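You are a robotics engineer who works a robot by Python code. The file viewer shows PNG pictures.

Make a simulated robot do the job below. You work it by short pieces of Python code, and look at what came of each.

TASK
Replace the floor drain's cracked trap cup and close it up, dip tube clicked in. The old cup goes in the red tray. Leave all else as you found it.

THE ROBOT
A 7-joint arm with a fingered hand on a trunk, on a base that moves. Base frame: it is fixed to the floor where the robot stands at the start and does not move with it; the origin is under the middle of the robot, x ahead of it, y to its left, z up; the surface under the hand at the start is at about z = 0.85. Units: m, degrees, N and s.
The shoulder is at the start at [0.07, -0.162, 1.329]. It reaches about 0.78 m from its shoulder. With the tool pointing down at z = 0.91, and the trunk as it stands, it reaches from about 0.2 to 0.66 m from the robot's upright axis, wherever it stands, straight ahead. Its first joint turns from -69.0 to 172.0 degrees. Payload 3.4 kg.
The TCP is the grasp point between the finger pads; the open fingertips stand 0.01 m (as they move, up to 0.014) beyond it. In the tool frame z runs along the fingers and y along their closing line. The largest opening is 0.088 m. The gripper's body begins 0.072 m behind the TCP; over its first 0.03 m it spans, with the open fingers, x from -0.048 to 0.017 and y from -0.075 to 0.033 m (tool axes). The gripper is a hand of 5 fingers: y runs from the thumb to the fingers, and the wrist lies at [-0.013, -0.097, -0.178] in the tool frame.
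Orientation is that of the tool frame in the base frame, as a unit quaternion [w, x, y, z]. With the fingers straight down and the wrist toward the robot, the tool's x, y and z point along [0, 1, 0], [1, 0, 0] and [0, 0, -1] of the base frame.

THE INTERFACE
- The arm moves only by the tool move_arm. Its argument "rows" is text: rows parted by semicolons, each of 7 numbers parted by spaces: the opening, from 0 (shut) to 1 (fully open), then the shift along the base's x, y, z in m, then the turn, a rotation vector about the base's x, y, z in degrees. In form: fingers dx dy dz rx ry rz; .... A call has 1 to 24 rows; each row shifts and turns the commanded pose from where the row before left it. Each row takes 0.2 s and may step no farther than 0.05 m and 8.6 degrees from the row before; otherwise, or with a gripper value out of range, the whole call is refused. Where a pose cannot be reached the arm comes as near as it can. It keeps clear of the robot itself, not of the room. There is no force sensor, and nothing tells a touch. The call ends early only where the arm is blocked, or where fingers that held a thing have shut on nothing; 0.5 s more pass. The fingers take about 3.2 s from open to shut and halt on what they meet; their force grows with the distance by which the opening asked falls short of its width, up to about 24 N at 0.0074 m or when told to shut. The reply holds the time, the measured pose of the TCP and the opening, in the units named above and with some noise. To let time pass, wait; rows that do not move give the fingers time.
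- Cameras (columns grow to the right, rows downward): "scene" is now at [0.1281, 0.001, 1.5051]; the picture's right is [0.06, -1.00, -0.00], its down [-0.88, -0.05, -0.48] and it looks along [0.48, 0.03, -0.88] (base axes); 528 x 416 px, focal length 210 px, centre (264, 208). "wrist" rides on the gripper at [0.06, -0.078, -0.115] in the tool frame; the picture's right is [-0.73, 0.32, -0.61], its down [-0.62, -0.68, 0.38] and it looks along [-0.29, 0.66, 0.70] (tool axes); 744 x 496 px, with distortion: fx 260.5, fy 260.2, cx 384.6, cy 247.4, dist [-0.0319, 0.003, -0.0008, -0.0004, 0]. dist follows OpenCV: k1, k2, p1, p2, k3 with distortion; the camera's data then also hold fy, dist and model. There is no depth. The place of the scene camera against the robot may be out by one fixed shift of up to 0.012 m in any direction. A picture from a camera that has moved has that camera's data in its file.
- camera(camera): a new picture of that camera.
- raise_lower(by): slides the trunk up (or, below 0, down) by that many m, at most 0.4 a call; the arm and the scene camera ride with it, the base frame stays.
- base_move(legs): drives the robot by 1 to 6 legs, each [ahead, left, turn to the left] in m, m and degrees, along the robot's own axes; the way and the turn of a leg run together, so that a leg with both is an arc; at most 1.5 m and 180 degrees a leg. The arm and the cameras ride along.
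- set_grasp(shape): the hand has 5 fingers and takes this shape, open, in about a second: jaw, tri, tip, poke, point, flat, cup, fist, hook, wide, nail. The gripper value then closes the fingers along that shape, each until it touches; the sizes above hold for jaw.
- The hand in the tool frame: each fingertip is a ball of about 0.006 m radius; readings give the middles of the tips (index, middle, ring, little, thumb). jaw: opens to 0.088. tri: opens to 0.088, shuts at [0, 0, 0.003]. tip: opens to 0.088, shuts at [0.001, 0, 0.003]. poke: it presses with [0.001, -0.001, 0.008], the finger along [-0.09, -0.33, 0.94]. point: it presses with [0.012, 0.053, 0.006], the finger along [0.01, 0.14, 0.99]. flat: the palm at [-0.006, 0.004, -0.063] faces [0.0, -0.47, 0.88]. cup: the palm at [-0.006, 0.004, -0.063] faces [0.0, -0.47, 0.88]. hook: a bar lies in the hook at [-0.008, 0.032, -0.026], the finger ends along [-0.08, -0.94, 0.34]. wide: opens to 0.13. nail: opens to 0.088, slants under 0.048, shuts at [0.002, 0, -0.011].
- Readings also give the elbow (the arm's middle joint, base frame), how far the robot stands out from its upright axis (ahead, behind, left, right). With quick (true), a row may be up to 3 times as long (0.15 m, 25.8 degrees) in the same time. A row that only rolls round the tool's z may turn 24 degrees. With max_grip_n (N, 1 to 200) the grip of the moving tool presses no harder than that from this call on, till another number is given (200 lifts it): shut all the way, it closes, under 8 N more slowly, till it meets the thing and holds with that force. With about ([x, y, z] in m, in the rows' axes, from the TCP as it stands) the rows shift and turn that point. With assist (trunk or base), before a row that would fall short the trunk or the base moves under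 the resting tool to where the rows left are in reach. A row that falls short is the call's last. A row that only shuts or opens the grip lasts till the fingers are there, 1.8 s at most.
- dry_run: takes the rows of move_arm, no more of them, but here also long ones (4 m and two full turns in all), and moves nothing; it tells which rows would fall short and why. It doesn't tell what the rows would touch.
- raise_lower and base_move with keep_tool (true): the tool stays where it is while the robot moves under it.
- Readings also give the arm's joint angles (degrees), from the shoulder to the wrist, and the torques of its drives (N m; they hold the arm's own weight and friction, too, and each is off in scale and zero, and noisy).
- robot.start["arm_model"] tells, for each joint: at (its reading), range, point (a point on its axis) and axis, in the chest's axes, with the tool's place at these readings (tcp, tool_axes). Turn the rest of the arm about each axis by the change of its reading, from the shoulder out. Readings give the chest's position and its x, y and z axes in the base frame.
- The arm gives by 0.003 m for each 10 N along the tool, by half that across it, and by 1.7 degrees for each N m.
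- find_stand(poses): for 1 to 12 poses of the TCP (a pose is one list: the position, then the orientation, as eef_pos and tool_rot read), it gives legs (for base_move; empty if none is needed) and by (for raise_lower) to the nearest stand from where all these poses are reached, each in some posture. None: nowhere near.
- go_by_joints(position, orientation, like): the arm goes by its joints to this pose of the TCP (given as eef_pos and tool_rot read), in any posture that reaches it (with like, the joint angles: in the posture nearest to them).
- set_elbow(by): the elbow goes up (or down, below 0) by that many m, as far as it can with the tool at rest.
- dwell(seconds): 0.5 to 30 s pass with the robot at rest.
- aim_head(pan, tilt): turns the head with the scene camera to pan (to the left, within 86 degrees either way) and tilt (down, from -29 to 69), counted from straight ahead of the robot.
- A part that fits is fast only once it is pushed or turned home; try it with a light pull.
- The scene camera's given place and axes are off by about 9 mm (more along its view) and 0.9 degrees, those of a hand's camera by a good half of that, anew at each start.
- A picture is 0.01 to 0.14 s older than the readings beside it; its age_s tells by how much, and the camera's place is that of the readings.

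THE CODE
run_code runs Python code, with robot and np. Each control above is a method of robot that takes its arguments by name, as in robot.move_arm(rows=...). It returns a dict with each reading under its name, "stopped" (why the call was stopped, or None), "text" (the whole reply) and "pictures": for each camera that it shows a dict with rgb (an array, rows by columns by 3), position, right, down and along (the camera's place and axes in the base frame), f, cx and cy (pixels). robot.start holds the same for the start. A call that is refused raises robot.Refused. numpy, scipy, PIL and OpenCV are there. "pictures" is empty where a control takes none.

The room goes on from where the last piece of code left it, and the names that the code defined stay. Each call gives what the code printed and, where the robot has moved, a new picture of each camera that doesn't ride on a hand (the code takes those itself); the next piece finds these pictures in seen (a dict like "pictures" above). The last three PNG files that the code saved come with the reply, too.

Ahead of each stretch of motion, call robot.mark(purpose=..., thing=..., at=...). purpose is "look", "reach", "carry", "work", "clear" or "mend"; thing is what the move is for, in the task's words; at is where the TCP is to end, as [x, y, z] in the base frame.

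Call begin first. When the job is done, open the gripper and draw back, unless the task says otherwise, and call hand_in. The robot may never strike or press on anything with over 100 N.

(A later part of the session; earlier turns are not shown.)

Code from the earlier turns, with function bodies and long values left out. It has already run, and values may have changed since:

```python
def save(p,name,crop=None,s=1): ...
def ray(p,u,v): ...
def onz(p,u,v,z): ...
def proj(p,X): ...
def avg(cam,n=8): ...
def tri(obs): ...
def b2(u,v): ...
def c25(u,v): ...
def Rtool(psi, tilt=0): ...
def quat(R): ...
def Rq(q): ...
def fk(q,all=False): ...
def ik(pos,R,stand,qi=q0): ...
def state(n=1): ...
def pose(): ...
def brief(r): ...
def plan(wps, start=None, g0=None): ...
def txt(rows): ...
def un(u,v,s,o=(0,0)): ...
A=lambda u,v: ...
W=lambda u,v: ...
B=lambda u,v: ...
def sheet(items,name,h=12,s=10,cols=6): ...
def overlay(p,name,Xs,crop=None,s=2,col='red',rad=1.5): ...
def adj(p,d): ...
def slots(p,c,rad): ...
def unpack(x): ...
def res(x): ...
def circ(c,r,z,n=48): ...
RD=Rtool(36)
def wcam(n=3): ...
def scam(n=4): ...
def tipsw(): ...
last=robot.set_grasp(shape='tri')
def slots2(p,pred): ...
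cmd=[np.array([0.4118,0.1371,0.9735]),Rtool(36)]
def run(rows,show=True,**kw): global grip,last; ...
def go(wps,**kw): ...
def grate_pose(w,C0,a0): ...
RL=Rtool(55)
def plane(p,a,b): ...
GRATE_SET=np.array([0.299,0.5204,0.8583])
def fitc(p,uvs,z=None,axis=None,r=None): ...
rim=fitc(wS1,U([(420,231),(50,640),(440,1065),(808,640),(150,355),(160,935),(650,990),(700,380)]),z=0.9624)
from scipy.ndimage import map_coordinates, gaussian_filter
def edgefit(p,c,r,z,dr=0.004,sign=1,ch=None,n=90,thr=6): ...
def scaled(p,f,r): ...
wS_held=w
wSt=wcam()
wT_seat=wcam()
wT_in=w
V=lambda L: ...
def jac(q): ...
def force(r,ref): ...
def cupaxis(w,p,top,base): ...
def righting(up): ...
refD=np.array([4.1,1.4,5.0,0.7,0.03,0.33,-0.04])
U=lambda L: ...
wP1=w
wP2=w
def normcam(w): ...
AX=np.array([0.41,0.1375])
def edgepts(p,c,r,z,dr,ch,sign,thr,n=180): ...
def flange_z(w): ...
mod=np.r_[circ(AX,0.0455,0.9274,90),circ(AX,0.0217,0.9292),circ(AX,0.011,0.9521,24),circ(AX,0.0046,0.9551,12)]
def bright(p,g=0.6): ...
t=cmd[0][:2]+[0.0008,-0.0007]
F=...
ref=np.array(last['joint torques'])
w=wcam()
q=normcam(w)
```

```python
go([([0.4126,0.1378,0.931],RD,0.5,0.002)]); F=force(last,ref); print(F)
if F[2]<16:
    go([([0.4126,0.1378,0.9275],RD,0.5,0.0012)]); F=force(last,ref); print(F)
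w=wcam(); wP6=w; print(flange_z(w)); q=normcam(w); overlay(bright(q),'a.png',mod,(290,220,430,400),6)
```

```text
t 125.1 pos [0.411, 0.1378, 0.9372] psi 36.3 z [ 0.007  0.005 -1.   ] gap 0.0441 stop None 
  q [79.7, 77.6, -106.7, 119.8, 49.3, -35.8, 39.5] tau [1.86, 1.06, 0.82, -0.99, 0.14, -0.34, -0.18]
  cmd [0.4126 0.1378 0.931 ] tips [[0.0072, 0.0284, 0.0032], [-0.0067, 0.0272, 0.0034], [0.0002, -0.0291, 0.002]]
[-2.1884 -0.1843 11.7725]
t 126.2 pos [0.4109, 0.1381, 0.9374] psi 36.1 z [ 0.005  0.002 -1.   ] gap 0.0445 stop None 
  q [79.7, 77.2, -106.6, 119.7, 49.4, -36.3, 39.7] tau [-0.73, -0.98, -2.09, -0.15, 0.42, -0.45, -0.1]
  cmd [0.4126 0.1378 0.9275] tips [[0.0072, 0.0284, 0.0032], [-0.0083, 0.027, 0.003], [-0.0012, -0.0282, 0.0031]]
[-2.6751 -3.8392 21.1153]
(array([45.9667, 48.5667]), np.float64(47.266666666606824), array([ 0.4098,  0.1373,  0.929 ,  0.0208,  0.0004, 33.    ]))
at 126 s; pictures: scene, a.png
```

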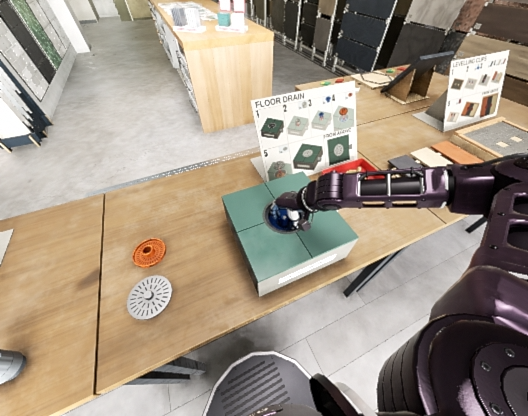

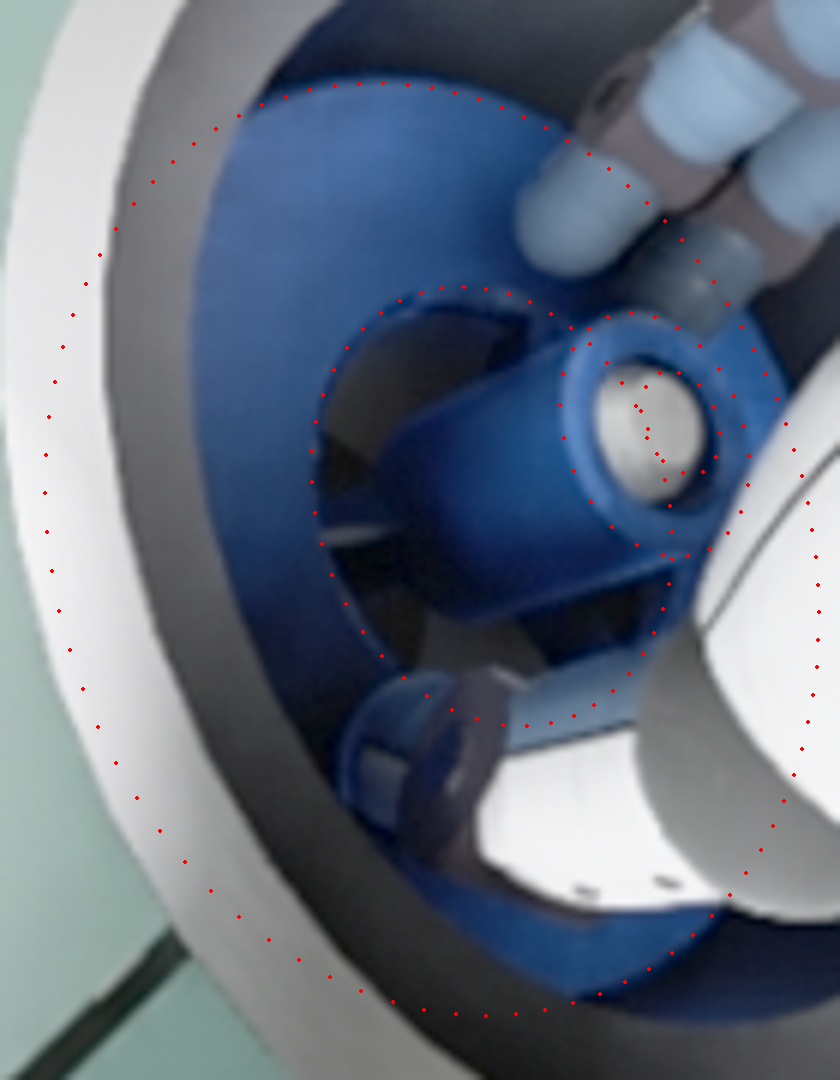

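```python
robot.mark(purpose='work',thing='dip tube',at=[0.4122,0.1375,0.947])
go([([0.4122,0.1377,0.9425],RD,0.5,0.005),([0.4122,0.1377,0.943],RD,0.3,0.005)],show=False)
go([(cmd[0],RD,0,0.005)],max_grip_n=2); ref=np.array(last['joint torques'])
w=wcam(); overlay(bright(normcam(w)),'a.png',mod,(290,220,430,400),6)
```

```text
t 129.6 pos [0.4133, 0.1368, 0.9435] psi 36.0 z [ 0.002  0.004 -1.   ] gap 0.0137 stop None 
  q [80.5, 78.1, -106.0, 120.6, 51.2, -37.2, 38.4] tau [3.45, 1.11, 4.61, 0.85, 0.08, 0.29, -0.02]
  cmd [0.4122 0.1377 0.943 ] tips [[0.0083, 0.0128, 0.0036], [-0.0073, 0.0141, 0.003], [0.0001, -0.0146, 0.0024]]
at 130 s; pictures: scene, a.png
```

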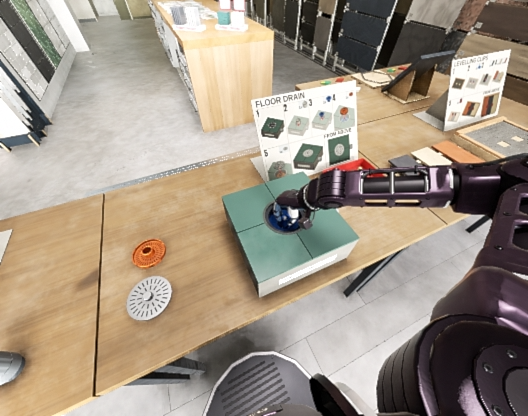

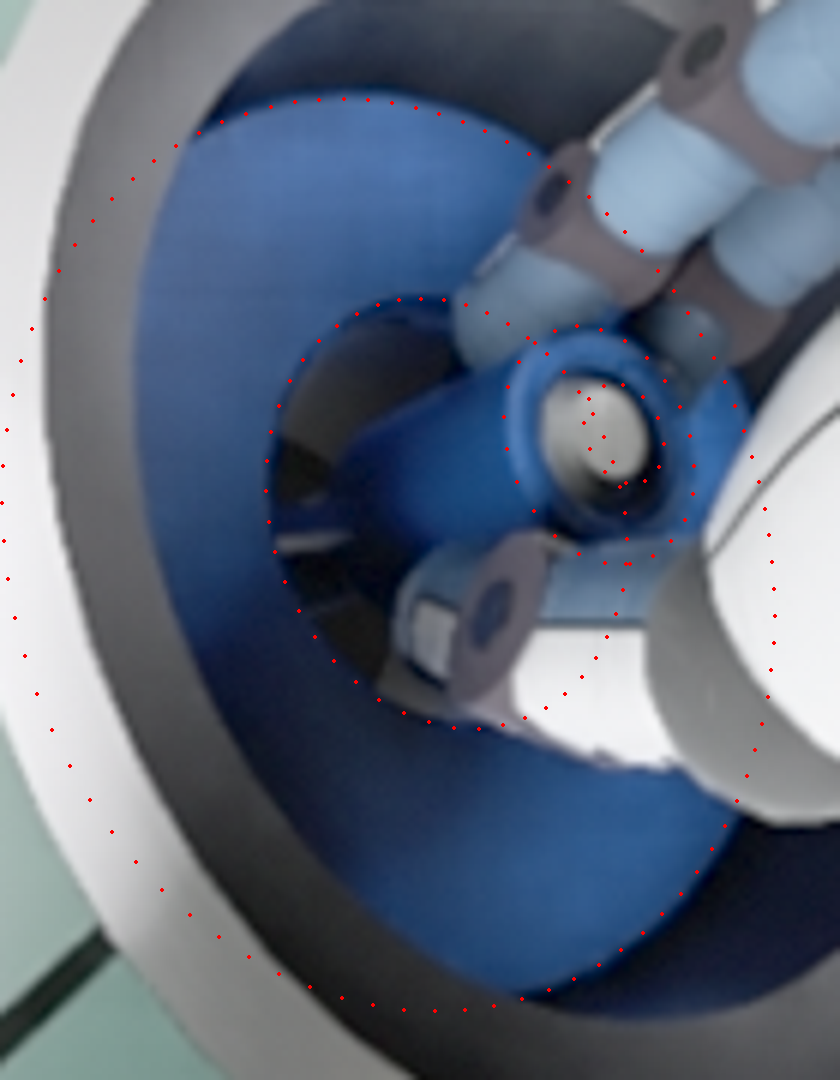

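```python
go([([0.4122,0.1377,0.947],RD,0,0.001)]); print(force(last,refD))
w=wcam(); print(flange_z(w)); overlay(bright(normcam(w)),'a.png',mod,(290,220,430,400),6)
```

```text
t 130.9 pos [0.4133, 0.1366, 0.9459] psi 36.0 z [ 0.004  0.003 -1.   ] gap 0.0139 stop None 
  q [80.9, 78.4, -105.8, 120.9, 51.8, -37.5, 37.8] tau [4.69, 2.02, 5.72, 0.76, -0.05, 0.33, -0.11]
  cmd [0.4122 0.1377 0.947 ] tips [[0.0079, 0.0142, 0.0045], [-0.0073, 0.0141, 0.003], [0.0001, -0.0146, 0.0024]]
[ 0.6315  1.2387 -2.8561]
(array([45.9667, 45.7667]), np.float64(45.8666666665834), array([ 0.4104,  0.1378,  0.929 ,  0.0216,  0.0003, 36.    ]))
at 131 s; pictures: scene, a.png
```

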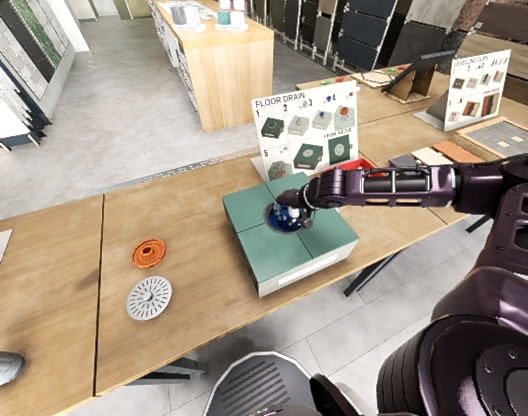

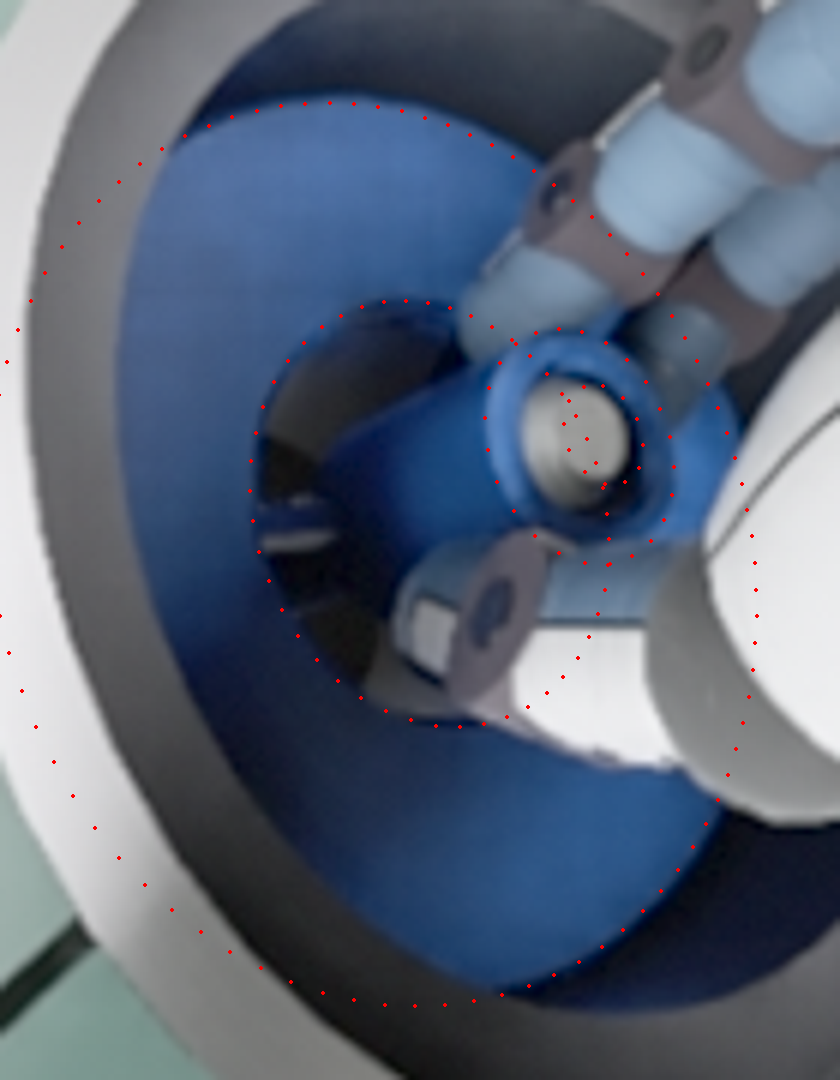

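```python
hs=edgefit(wSt,[0.43,0.539],0.0115,0.875,dr=0.004,ch=[1,0,0],thr=15); print(hs)
off=np.array([0.0015,-0.001,0])
t=hs[:2]-(RL@off)[:2]+[0.0008,0.0005]; print(t)
robot.mark(purpose='clear',thing='dip tube',at=[0.411,0.138,0.99])
go([(cmd[0],RD,0.4,0.01),([0.411,0.138,0.99],RD,0.5,0.015)],max_grip_n=12)
w=wcam(); overlay(bright(normcam(w)),'b.png',mod,(250,220,430,410),5)
robot.mark(purpose='reach',thing='hair strainer',at=[float(t[0]),float(t[1]),0.868])
go([([0.412,0.21,1.015],Rtool(40),0.55,0.03),([0.425,0.45,1.0],Rtool(52),0.55,0.045),([*t,0.945],RL,0.55,0.035),([*t,0.90],RL,0.55,0.016)])
w=wcam(); hs=edgefit(w,hs,0.0115,0.875,dr=0.004,ch=[1,0,0],thr=15); print(hs, RL.T@(hs[:3]-pose()[0]))
overlay(w,'a.png',np.r_[circ(hs,hs[3],hs[2],24),circ(hs,0.0454,0.862)],(220,180,460,420),4.5)
```

```text
[ 0.4296  0.5379  0.875   0.0118  0.0001 88.    ]
[0.4322 0.5384]
t 133.0 pos [0.4095, 0.1372, 0.9893] psi 36.0 z [ 0.002  0.004 -1.   ] gap 0.043 stop None 
  q [85.8, 81.1, -102.1, 124.7, 60.3, -44.0, 33.0] tau [4.29, 0.82, 5.22, 0.23, 0.12, 0.4, -0.08]
  cmd [0.411 0.138 0.99 ] tips [[0.0067, 0.028, 0.0024], [-0.0069, 0.0288, 0.0031], [-0.0003, -0.0296, 0.0019]]
t 136.6 pos [0.4322, 0.5404, 0.8992] psi 55.1 z [ 0.002 -0.001 -1.   ] gap 0.0477 stop None 
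  q [75.1, 6.4, -101.3, 72.1, 54.7, -42.5, 41.5] tau [9.01, -1.03, 4.92, 0.69, -0.07, 0.29, 0.01]
  cmd [0.4323 0.5384 0.9   ] tips [[0.0068, 0.0291, 0.0035], [-0.0074, 0.0304, 0.0034], [0.0004, -0.0306, 0.0015]]
[ 0.427   0.5376  0.875   0.0117  0.0001 90.    ] [ 0.0027 -0.0053  0.0242]
at 137 s; pictures: scene, b.png, a.png
```

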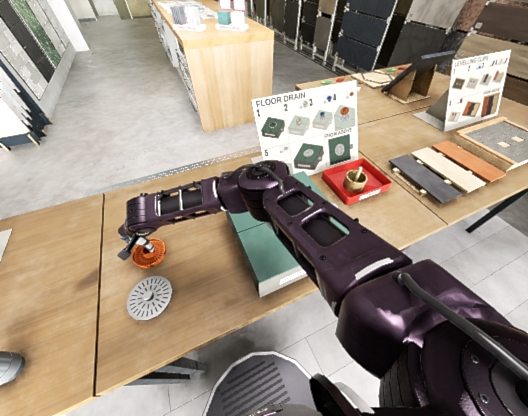

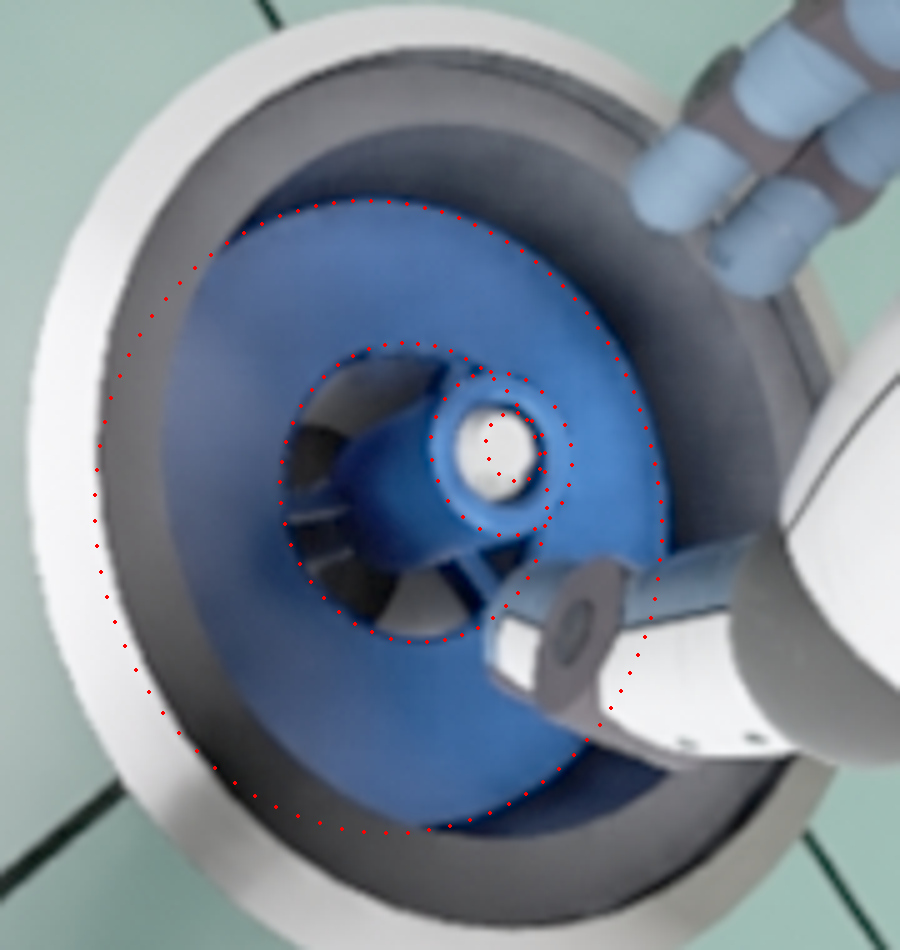

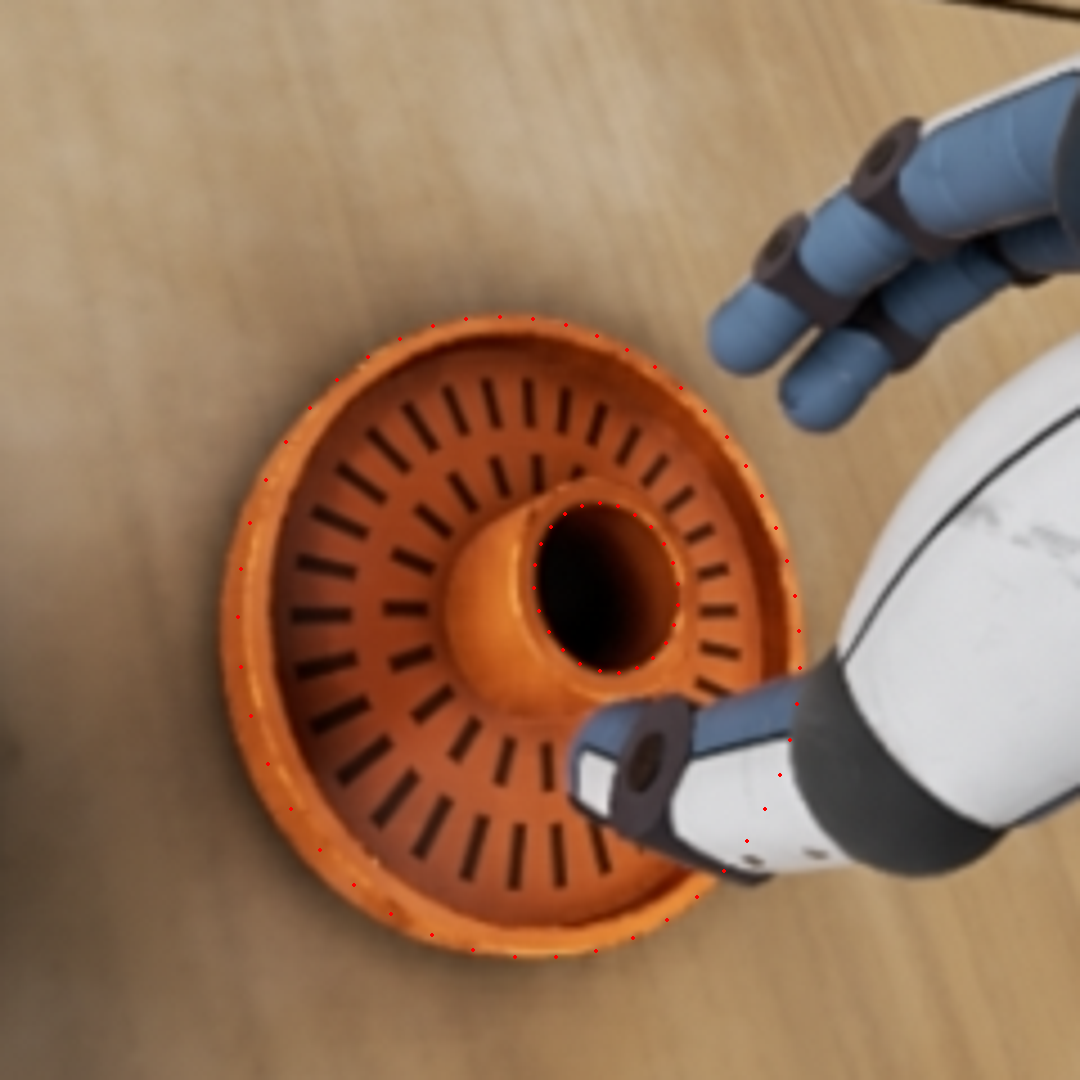

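```python
t=cmd[0][:2]+(RL@np.array([0.0003,-0.0032,0]))[:2]
go([([*t,0.885],RL,0.52,0.008),([*t,0.868],RL,0.47,0.006),([*t,0.868],RL,0,0.006)],max_grip_n=12)
w=wcam(); save(w,'a.png',(220,180,460,420),4.5); wS_tab=w; pS_tab=pose()
robot.mark(purpose='carry',thing='hair strainer',at=[0.412,0.137,0.945])
go([([*t,0.895],RL,0,0.009)])
w=wcam(); save(w,'b.png',(220,180,460,420),4.5)
def str_off(w,ps):
    p,R=ps; h=edgefit(w,p,0.0115,p[2]+0.0074,dr=0.005,ch=[1,0,0],thr=12); return R.T@(h[:3]-p),h[3]
print(str_off(wS_tab,pS_tab),str_off(w,pose()),str_off(wS_held,(np.array([0.4108,0.1375,1.0105]),RD)))
```

```text
t 139.4 pos [0.43, 0.5347, 0.8672] psi 55.1 z [ 0.002 -0.001 -1.   ] gap 0.025 stop None 
  q [71.4, 5.8, -101.9, 69.1, 51.7, -39.9, 41.5] tau [8.69, -1.33, 4.69, 0.71, -0.01, 0.37, 0.03]
  cmd [0.4302 0.536  0.868 ] tips [[0.0072, 0.0182, 0.0028], [-0.0069, 0.0178, 0.003], [-0.0002, -0.0197, 0.0015]]
t 140.8 pos [0.4302, 0.5354, 0.8938] psi 55.1 z [ 0.002 -0.001 -1.   ] gap 0.0238 stop None 
  q [74.9, 6.9, -102.1, 72.9, 53.7, -42.0, 42.7] tau [8.74, -1.95, 4.8, 0.14, 0.06, 0.4, -0.06]
  cmd [0.4302 0.536  0.895 ] tips [[0.0072, 0.0182, 0.0028], [-0.0078, 0.0171, 0.003], [0.0001, -0.0194, 0.002]]
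(array([ 0.0034, -0.    , -0.0074]), np.float64(0.011843763491846744)) (array([ 0.0027, -0.0018, -0.0074]), np.float64(0.011753783087587821)) (array([-0.0005, -0.0009, -0.0074]), np.float64(0.011476963876827886))
at 141 s; pictures: scene, a.png, b.png
```

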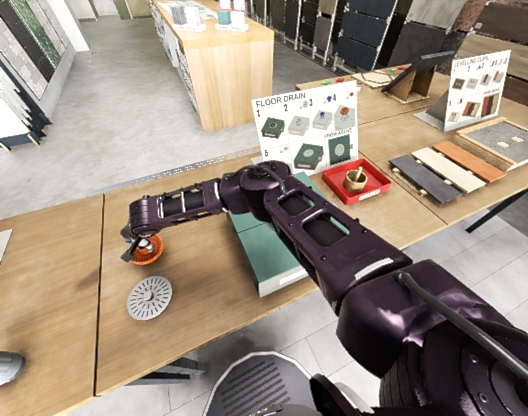

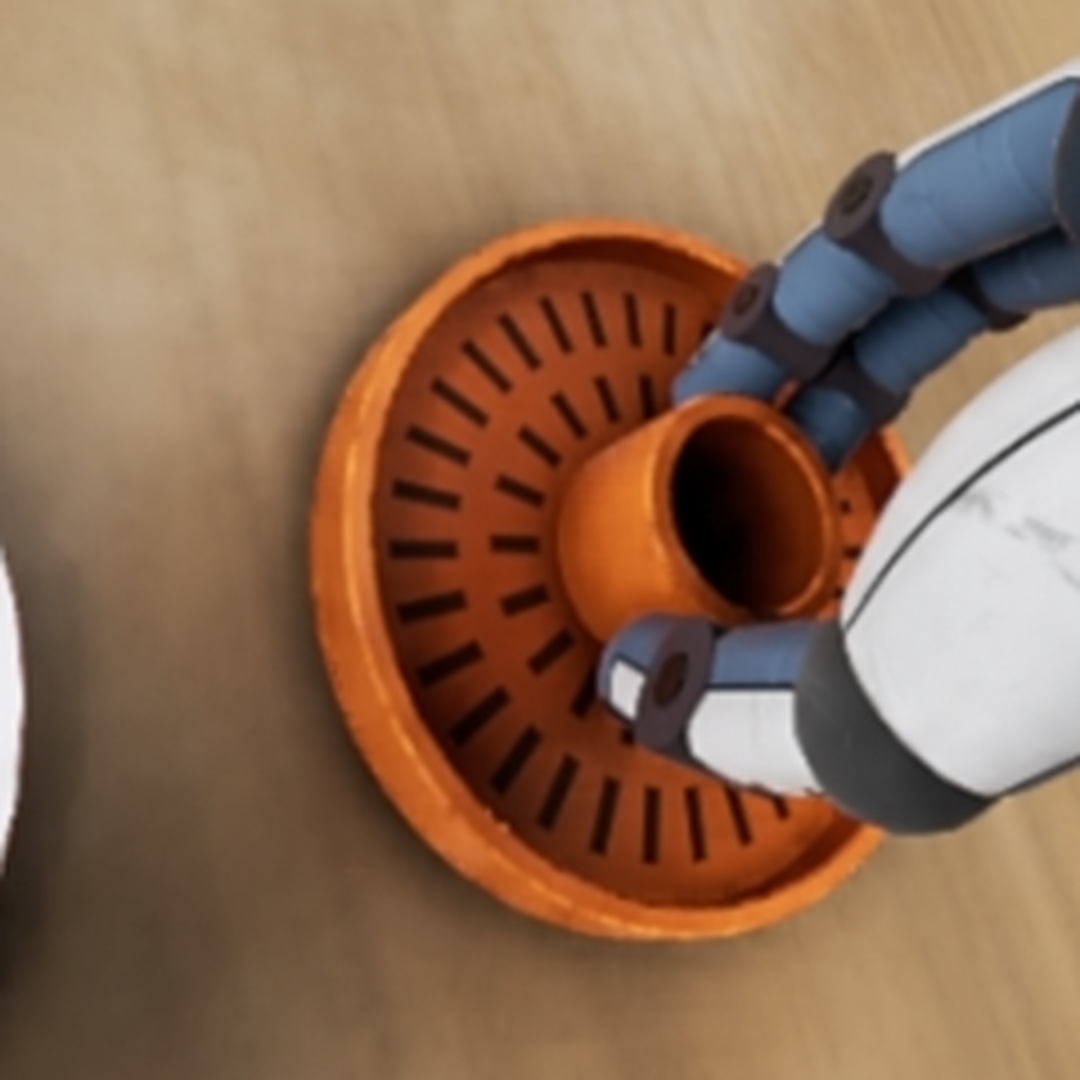

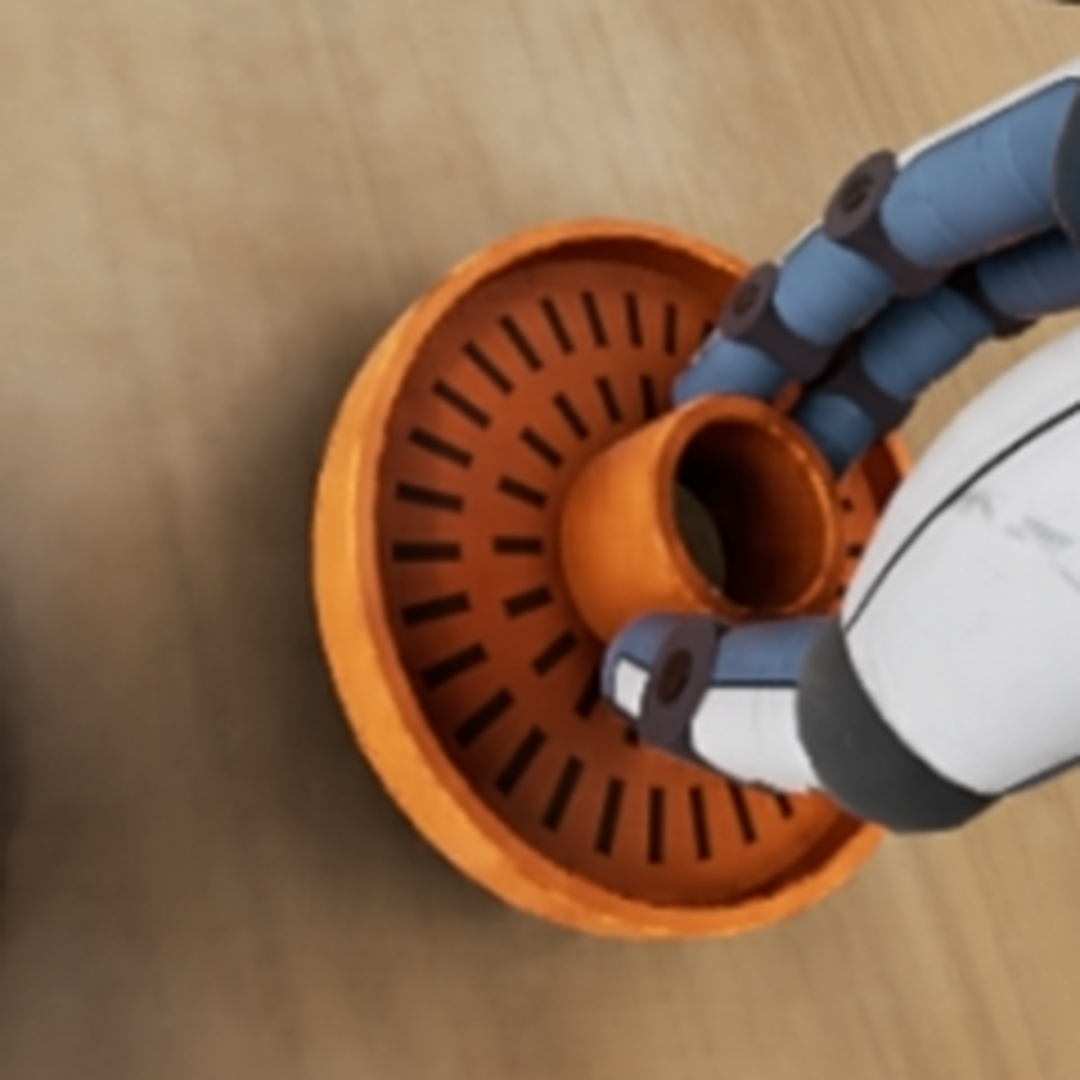

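```python
t=np.array([0.4138,0.1368])
go([([0.43,0.533,0.95],RL,0,0.028),([0.427,0.45,1.005],Rtool(52),0,0.035),([0.415,0.19,1.015],Rtool(39),0,0.04),([*t,1.005],RD,0,0.02),([*t,0.98],RD,0,0.009)])
w=wcam(); save(w,'a.png',(220,180,460,420),4.5)
def str_pos(w):
    q=normcam(w); z=q['position'][2]-0.115+0.0077
    return edgefit(q,AX,0.0115,z,dr=0.005,ch=[1,0,0],thr=12)
print(str_pos(w), 'at lift-out', str_pos(wS_held)); print(edgefit(w,rim,0.0555,0.9624,thr=20,dr=0.004))
```

```text
t 144.7 pos [0.4122, 0.1357, 0.9802] psi 36.3 z [ 0.001 -0.003 -1.   ] gap 0.0226 stop None 
  q [84.4, 80.3, -102.7, 123.2, 58.7, -42.4, 33.2] tau [3.62, 0.28, 5.02, 0.42, -0.01, 0.44, 0.04]
  cmd [0.4138 0.1368 0.98  ] tips [[0.0068, 0.0175, 0.0032], [-0.0078, 0.0171, 0.003], [0.0001, -0.0194, 0.002]]
[ 0.4103  0.1366  0.9856  0.0118  0.0001 78.    ] at lift-out [ 0.4099  0.1362  1.0169  0.0115  0.0002 72.    ]
[ 0.4102  0.1384  0.9624  0.056   0.0001 62.    ]
at 145 s; pictures: scene, a.png
```

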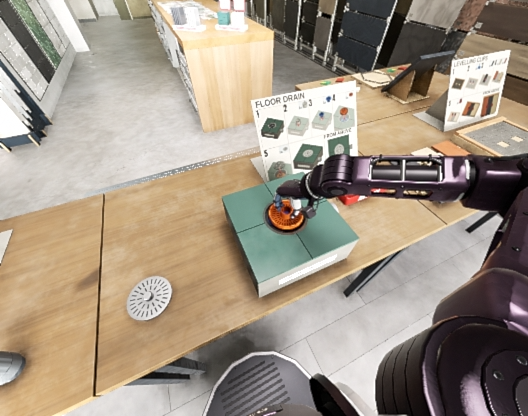

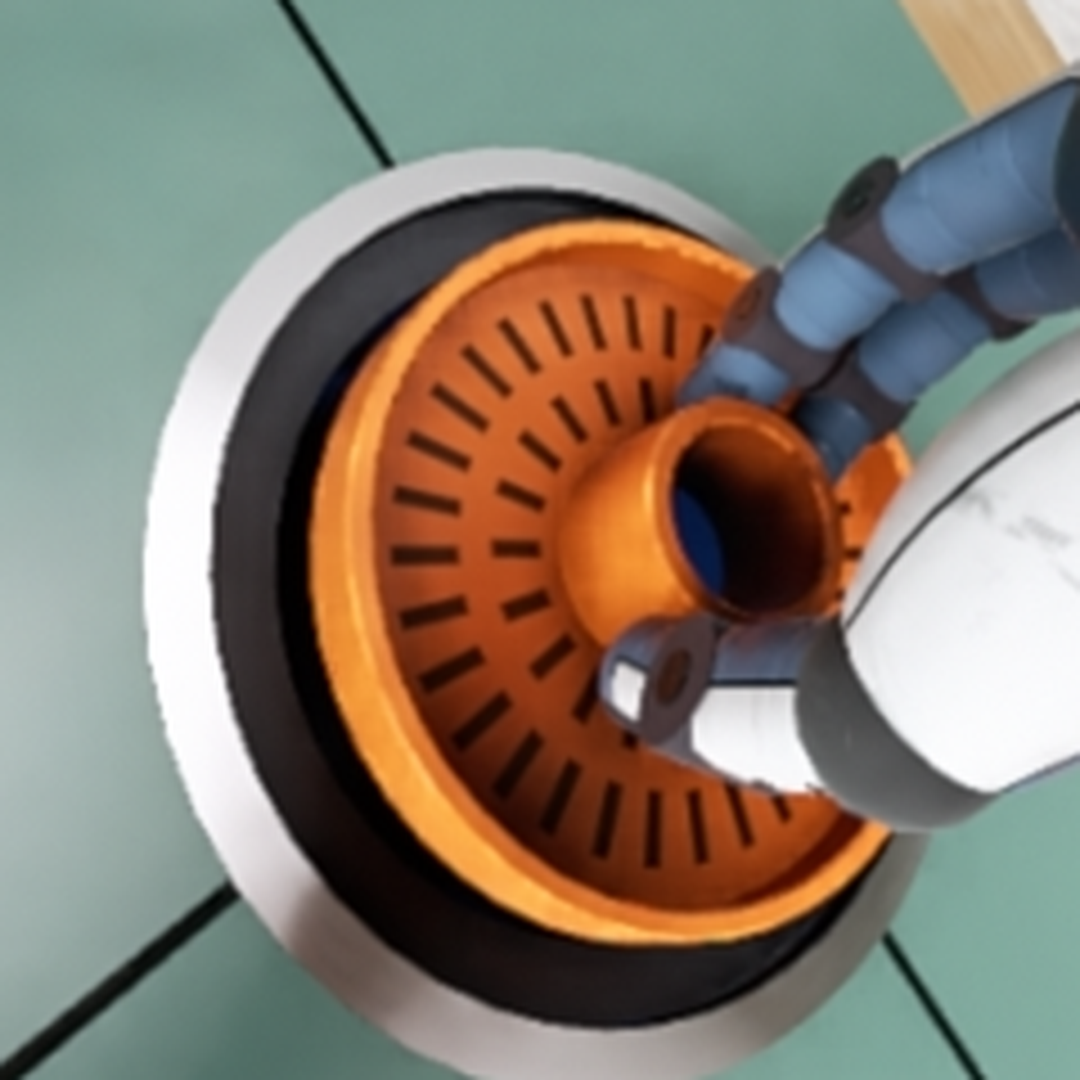

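```python
t=cmd[0][:2]+[0.0002,0.001]
ref=np.array([3.8,0.9,5.2,0.75,0.0,0.42,0.0])
go([([*t,0.976],RD,0,0.004),([*t,0.963],RD,0,0.0028)]); F=force(last,ref); print(F)
w=wcam(); save(w,'a.png',(220,180,460,420),4.5); print(str_pos(w))
if F[2]<3.2:
    go([([*t,0.948],RD,0,0.004),([*t,0.944],RD,0,0.002)]); F=force(last,refD); print(F)
w=wcam(); save(w,'b.png',(220,180,460,420),4.5)
```

```text
t 146.4 pos [0.4126, 0.1366, 0.963] psi 36.3 z [ 0.003 -0.004 -1.   ] gap 0.0226 stop None 
  q [81.8, 79.1, -103.4, 122.1, 55.1, -40.3, 35.5] tau [3.93, 0.52, 4.88, 0.54, -0.07, 0.46, 0.03]
  cmd [0.414  0.1378 0.963 ] tips [[0.0068, 0.0175, 0.0032], [-0.0078, 0.0171, 0.003], [0.0001, -0.0194, 0.002]]
[-1.1743 -0.6837  1.5053]
[ 0.4102  0.1379  0.9689  0.0118  0.0001 80.    ]
t 147.9 pos [0.4129, 0.1372, 0.9436] psi 36.1 z [ 0.001 -0.003 -1.   ] gap 0.0226 stop None 
  q [79.0, 77.9, -104.0, 120.4, 51.4, -37.8, 37.7] tau [3.8, 1.1, 4.9, 0.42, 0.05, 0.34, -0.09]
  cmd [0.414  0.1378 0.944 ] tips [[0.0068, 0.0175, 0.0032], [-0.0078, 0.0171, 0.003], [0.0001, -0.0194, 0.002]]
[-0.7112 -0.5087  1.3532]
at 148 s; pictures: scene, a.png, b.png
```

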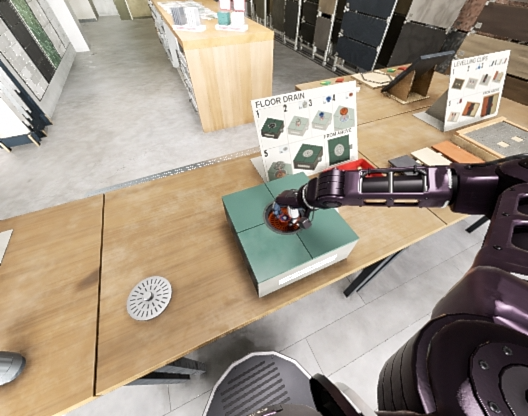

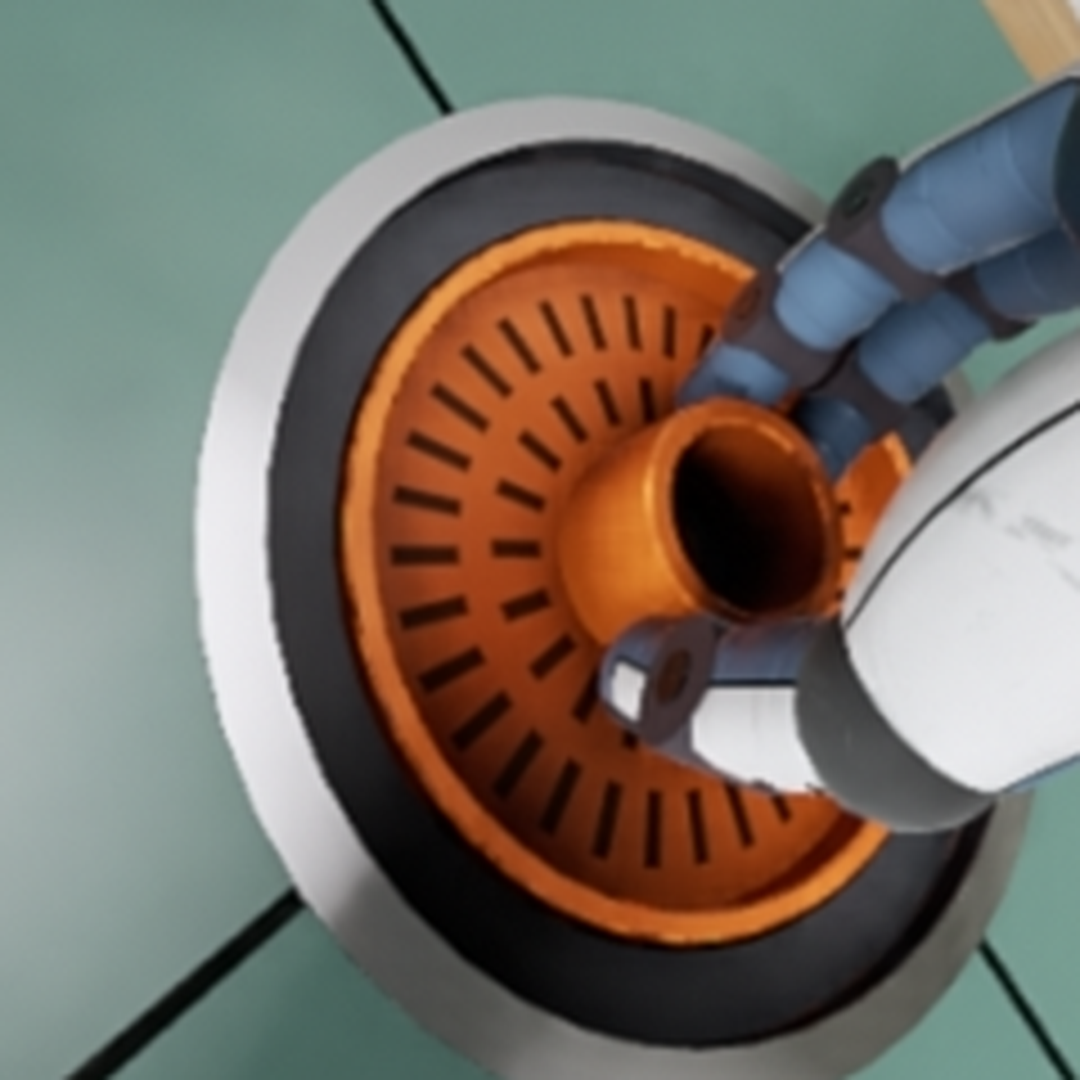

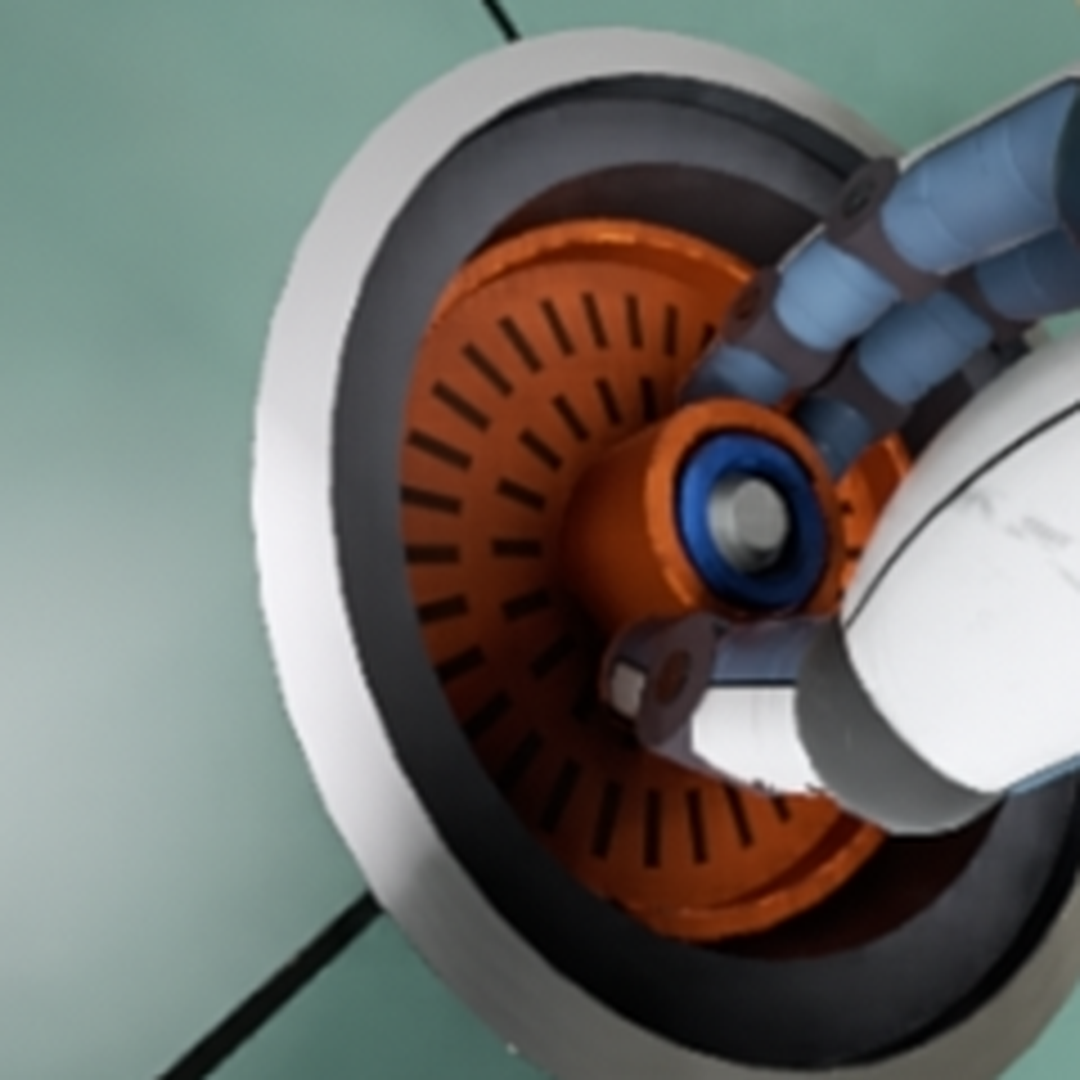

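```python
go([([*t,0.9428],RD,0,0.002)]); print(force(last,refD))
robot.mark(purpose='clear',thing='hair strainer',at=[0.412,0.138,0.99])
go([(cmd[0],RD,0.47,0.01),([0.412,0.138,0.99],RD,0.5,0.016)])
modS=np.r_[circ(AX,0.0455,0.9398,90),circ(AX,0.0155,0.9529,30),circ(AX,0.0332,0.934,32)]
w=wcam(); overlay(normcam(w),'b.png',modS,(250,220,430,410),5)
off=np.array([0.0018,-0.0012,0]); t=GRATE_SET[:2]-(RL@off)[:2]+[0.0,-0.0005]; print(t)
robot.mark(purpose='reach',thing='drain grate',at=[float(t[0]),float(t[1]),0.869])
go([([0.39,0.22,1.015],Rtool(40),0.48,0.03),([0.32,0.45,0.995],Rtool(52),0.45,0.045),([*t,0.94],RL,0.45,0.035),([*t,0.897],RL,0.45,0.016)])
w=wcam(); gp=grate_pose(w,GRATE_SET,0); print(gp, RL.T@(gp[0]-pose()[0]), RL.T@(gp[0]-w['position']))
save(w,'a.png',(220,180,460,420),4.5)
```

```text
t 148.3 pos [0.4129, 0.1373, 0.9434] psi 36.1 z [ 0.004 -0.005 -1.   ] gap 0.0227 stop None 
  q [78.9, 77.9, -104.0, 120.4, 51.1, -37.8, 37.9] tau [3.05, 1.08, 4.1, 1.15, 0.13, 0.24, 0.01]
  cmd [0.414  0.1378 0.9428] tips [[0.0068, 0.0175, 0.0032], [-0.0078, 0.0171, 0.003], [0.0001, -0.0194, 0.002]]
[ 0.4645 -0.7446  2.4081]
t 150.3 pos [0.4103, 0.1385, 0.9882] psi 36.1 z [ 0.003 -0.004 -1.   ] gap 0.0444 stop None 
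  q [84.0, 80.6, -100.2, 124.4, 59.9, -44.5, 33.1] tau [3.98, 0.63, 5.13, 0.08, 0.1, 0.34, -0.08]
  cmd [0.412 0.138 0.99 ] tips [[0.0074, 0.0281, 0.003], [-0.0072, 0.0273, 0.0031], [-0.0001, -0.0289, 0.0024]]
[0.3012 0.5199]
t 153.9 pos [0.3003, 0.5196, 0.8971] psi 55.0 z [ 0.004 -0.001 -1.   ] gap 0.04 stop None 
  q [72.2, 9.8, -104.8, 103.5, 32.6, -61.0, 70.7] tau [7.0, -1.14, 4.96, 1.77, -0.22, 0.12, -0.01]
  cmd [0.3011 0.5198 0.8971] tips [[0.0068, 0.0258, 0.0032], [-0.0069, 0.026, 0.0032], [0.0004, -0.0267, 0.0018]]
(array([0.2978, 0.5191, 0.8579]), array([ 0.0218,  0.1444, -0.6794]), np.float64(1.1212671436781751), 21, np.float64(0.10833584080245373)) [ 0.0017 -0.0018  0.0392] [-0.0601  0.0784  0.1524]
at 154 s; pictures: scene, b.png, a.png
```

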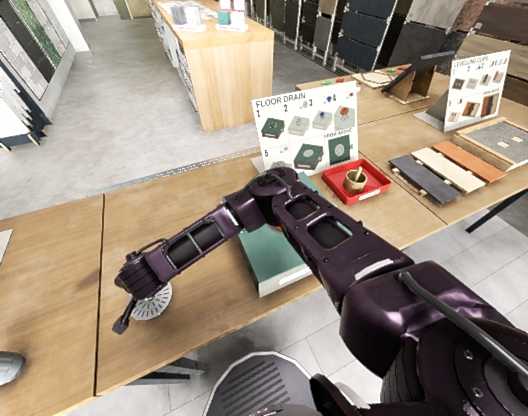

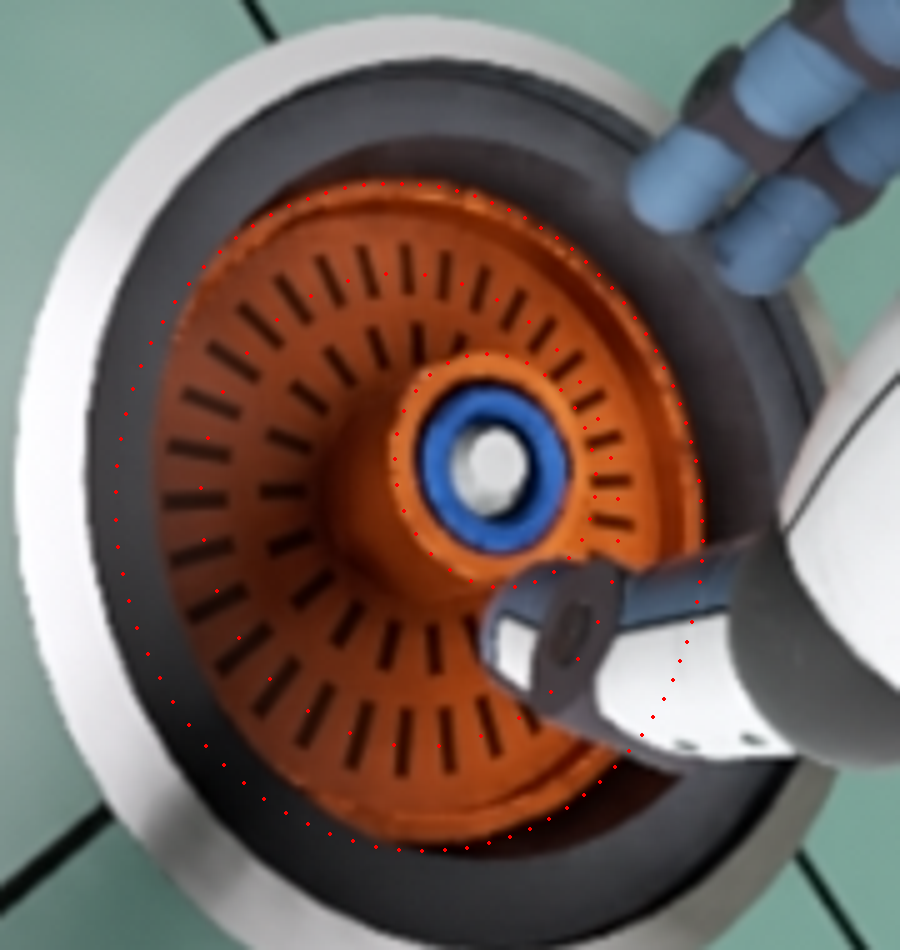

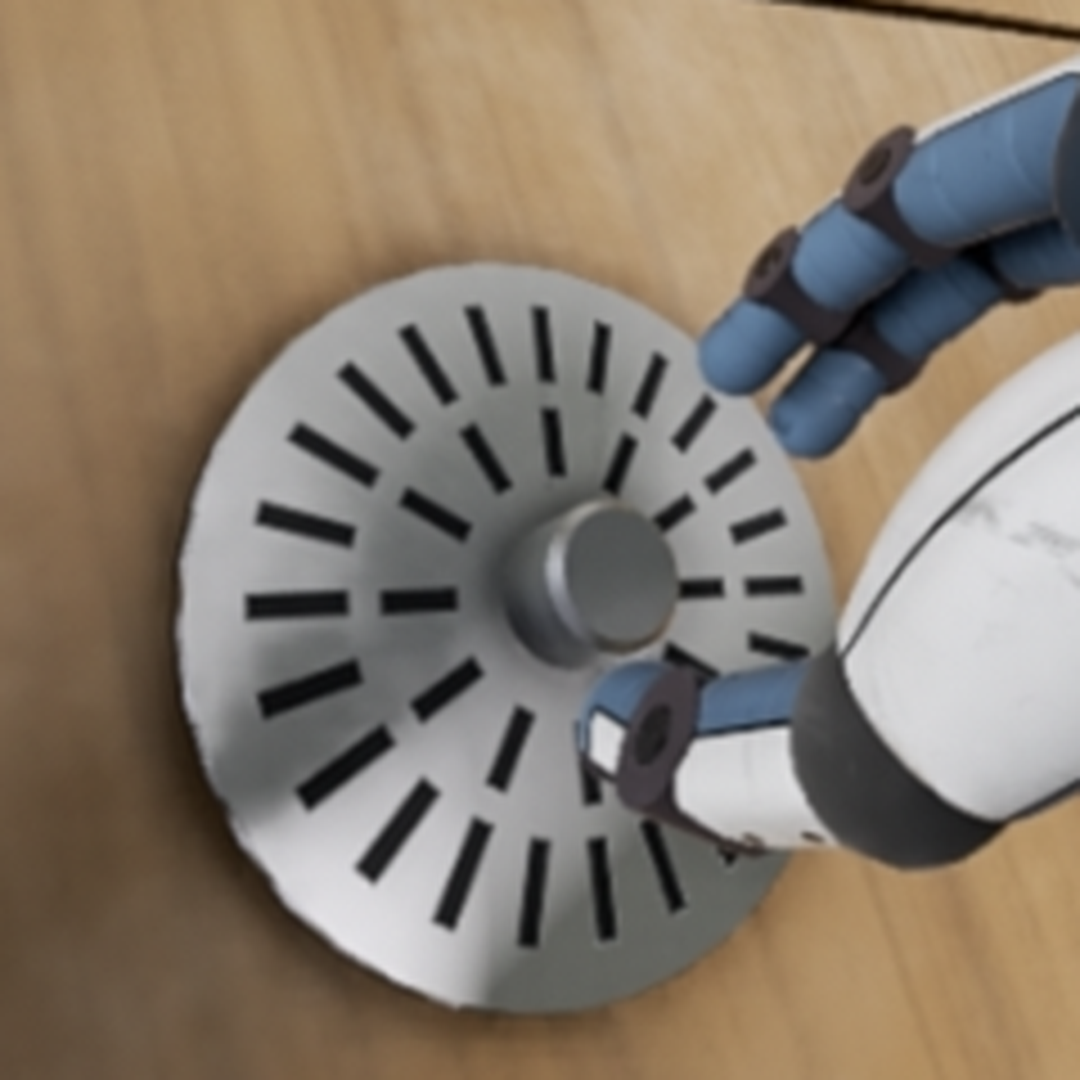

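```python
t=cmd[0][:2].copy()
go([([*t,0.878],RL,0.42,0.01),([*t,0.869],RL,0.38,0.0045),([*t,0.869],RL,0,0.006)],max_grip_n=15)
robot.mark(purpose='carry',thing='drain grate',at=[0.412,0.137,0.973])
go([([*t,0.879],RL,0,0.005),([*t,0.90],RL,0,0.011)])
w=wcam(); gp=grate_pose(w,pose()[0]-[0,0,0.011],0); print(gp, RL.T@(gp[0]-pose()[0]))
save(w,'a.png',(220,180,460,420),4.5)
```

```text
t 156.7 pos [0.301, 0.5192, 0.8672] psi 55.0 z [ 0.004 -0.001 -1.   ] gap 0.0144 stop None 
  q [68.5, 9.3, -106.0, 99.6, 29.1, -58.3, 70.3] tau [7.29, -1.44, 5.39, 1.51, -0.28, 0.18, -0.03]
  cmd [0.3011 0.5198 0.869 ] tips [[0.0071, 0.0113, 0.0025], [-0.0083, 0.0123, 0.0033], [-0.0003, -0.0147, 0.0022]]
t 158.1 pos [0.3004, 0.5184, 0.8989] psi 55.0 z [ 0.004 -0.001 -1.   ] gap 0.0131 stop None 
  q [71.7, 10.2, -103.7, 104.0, 32.6, -61.7, 69.7] tau [7.73, -1.36, 6.13, 1.53, -0.26, 0.28, -0.07]
  cmd [0.3011 0.5198 0.9   ] tips [[0.0066, 0.0115, 0.0032], [-0.0077, 0.0099, 0.0045], [-0.0003, -0.0147, 0.0022]]
(array([0.2979, 0.5174, 0.8898]), array([-0.9007,  1.1609, -0.593 ]), np.float64(-1.3990584010651874), 18, np.float64(0.13613378260305353)) [ 0.0015 -0.0022  0.0091]
at 158 s; pictures: scene, a.png
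```

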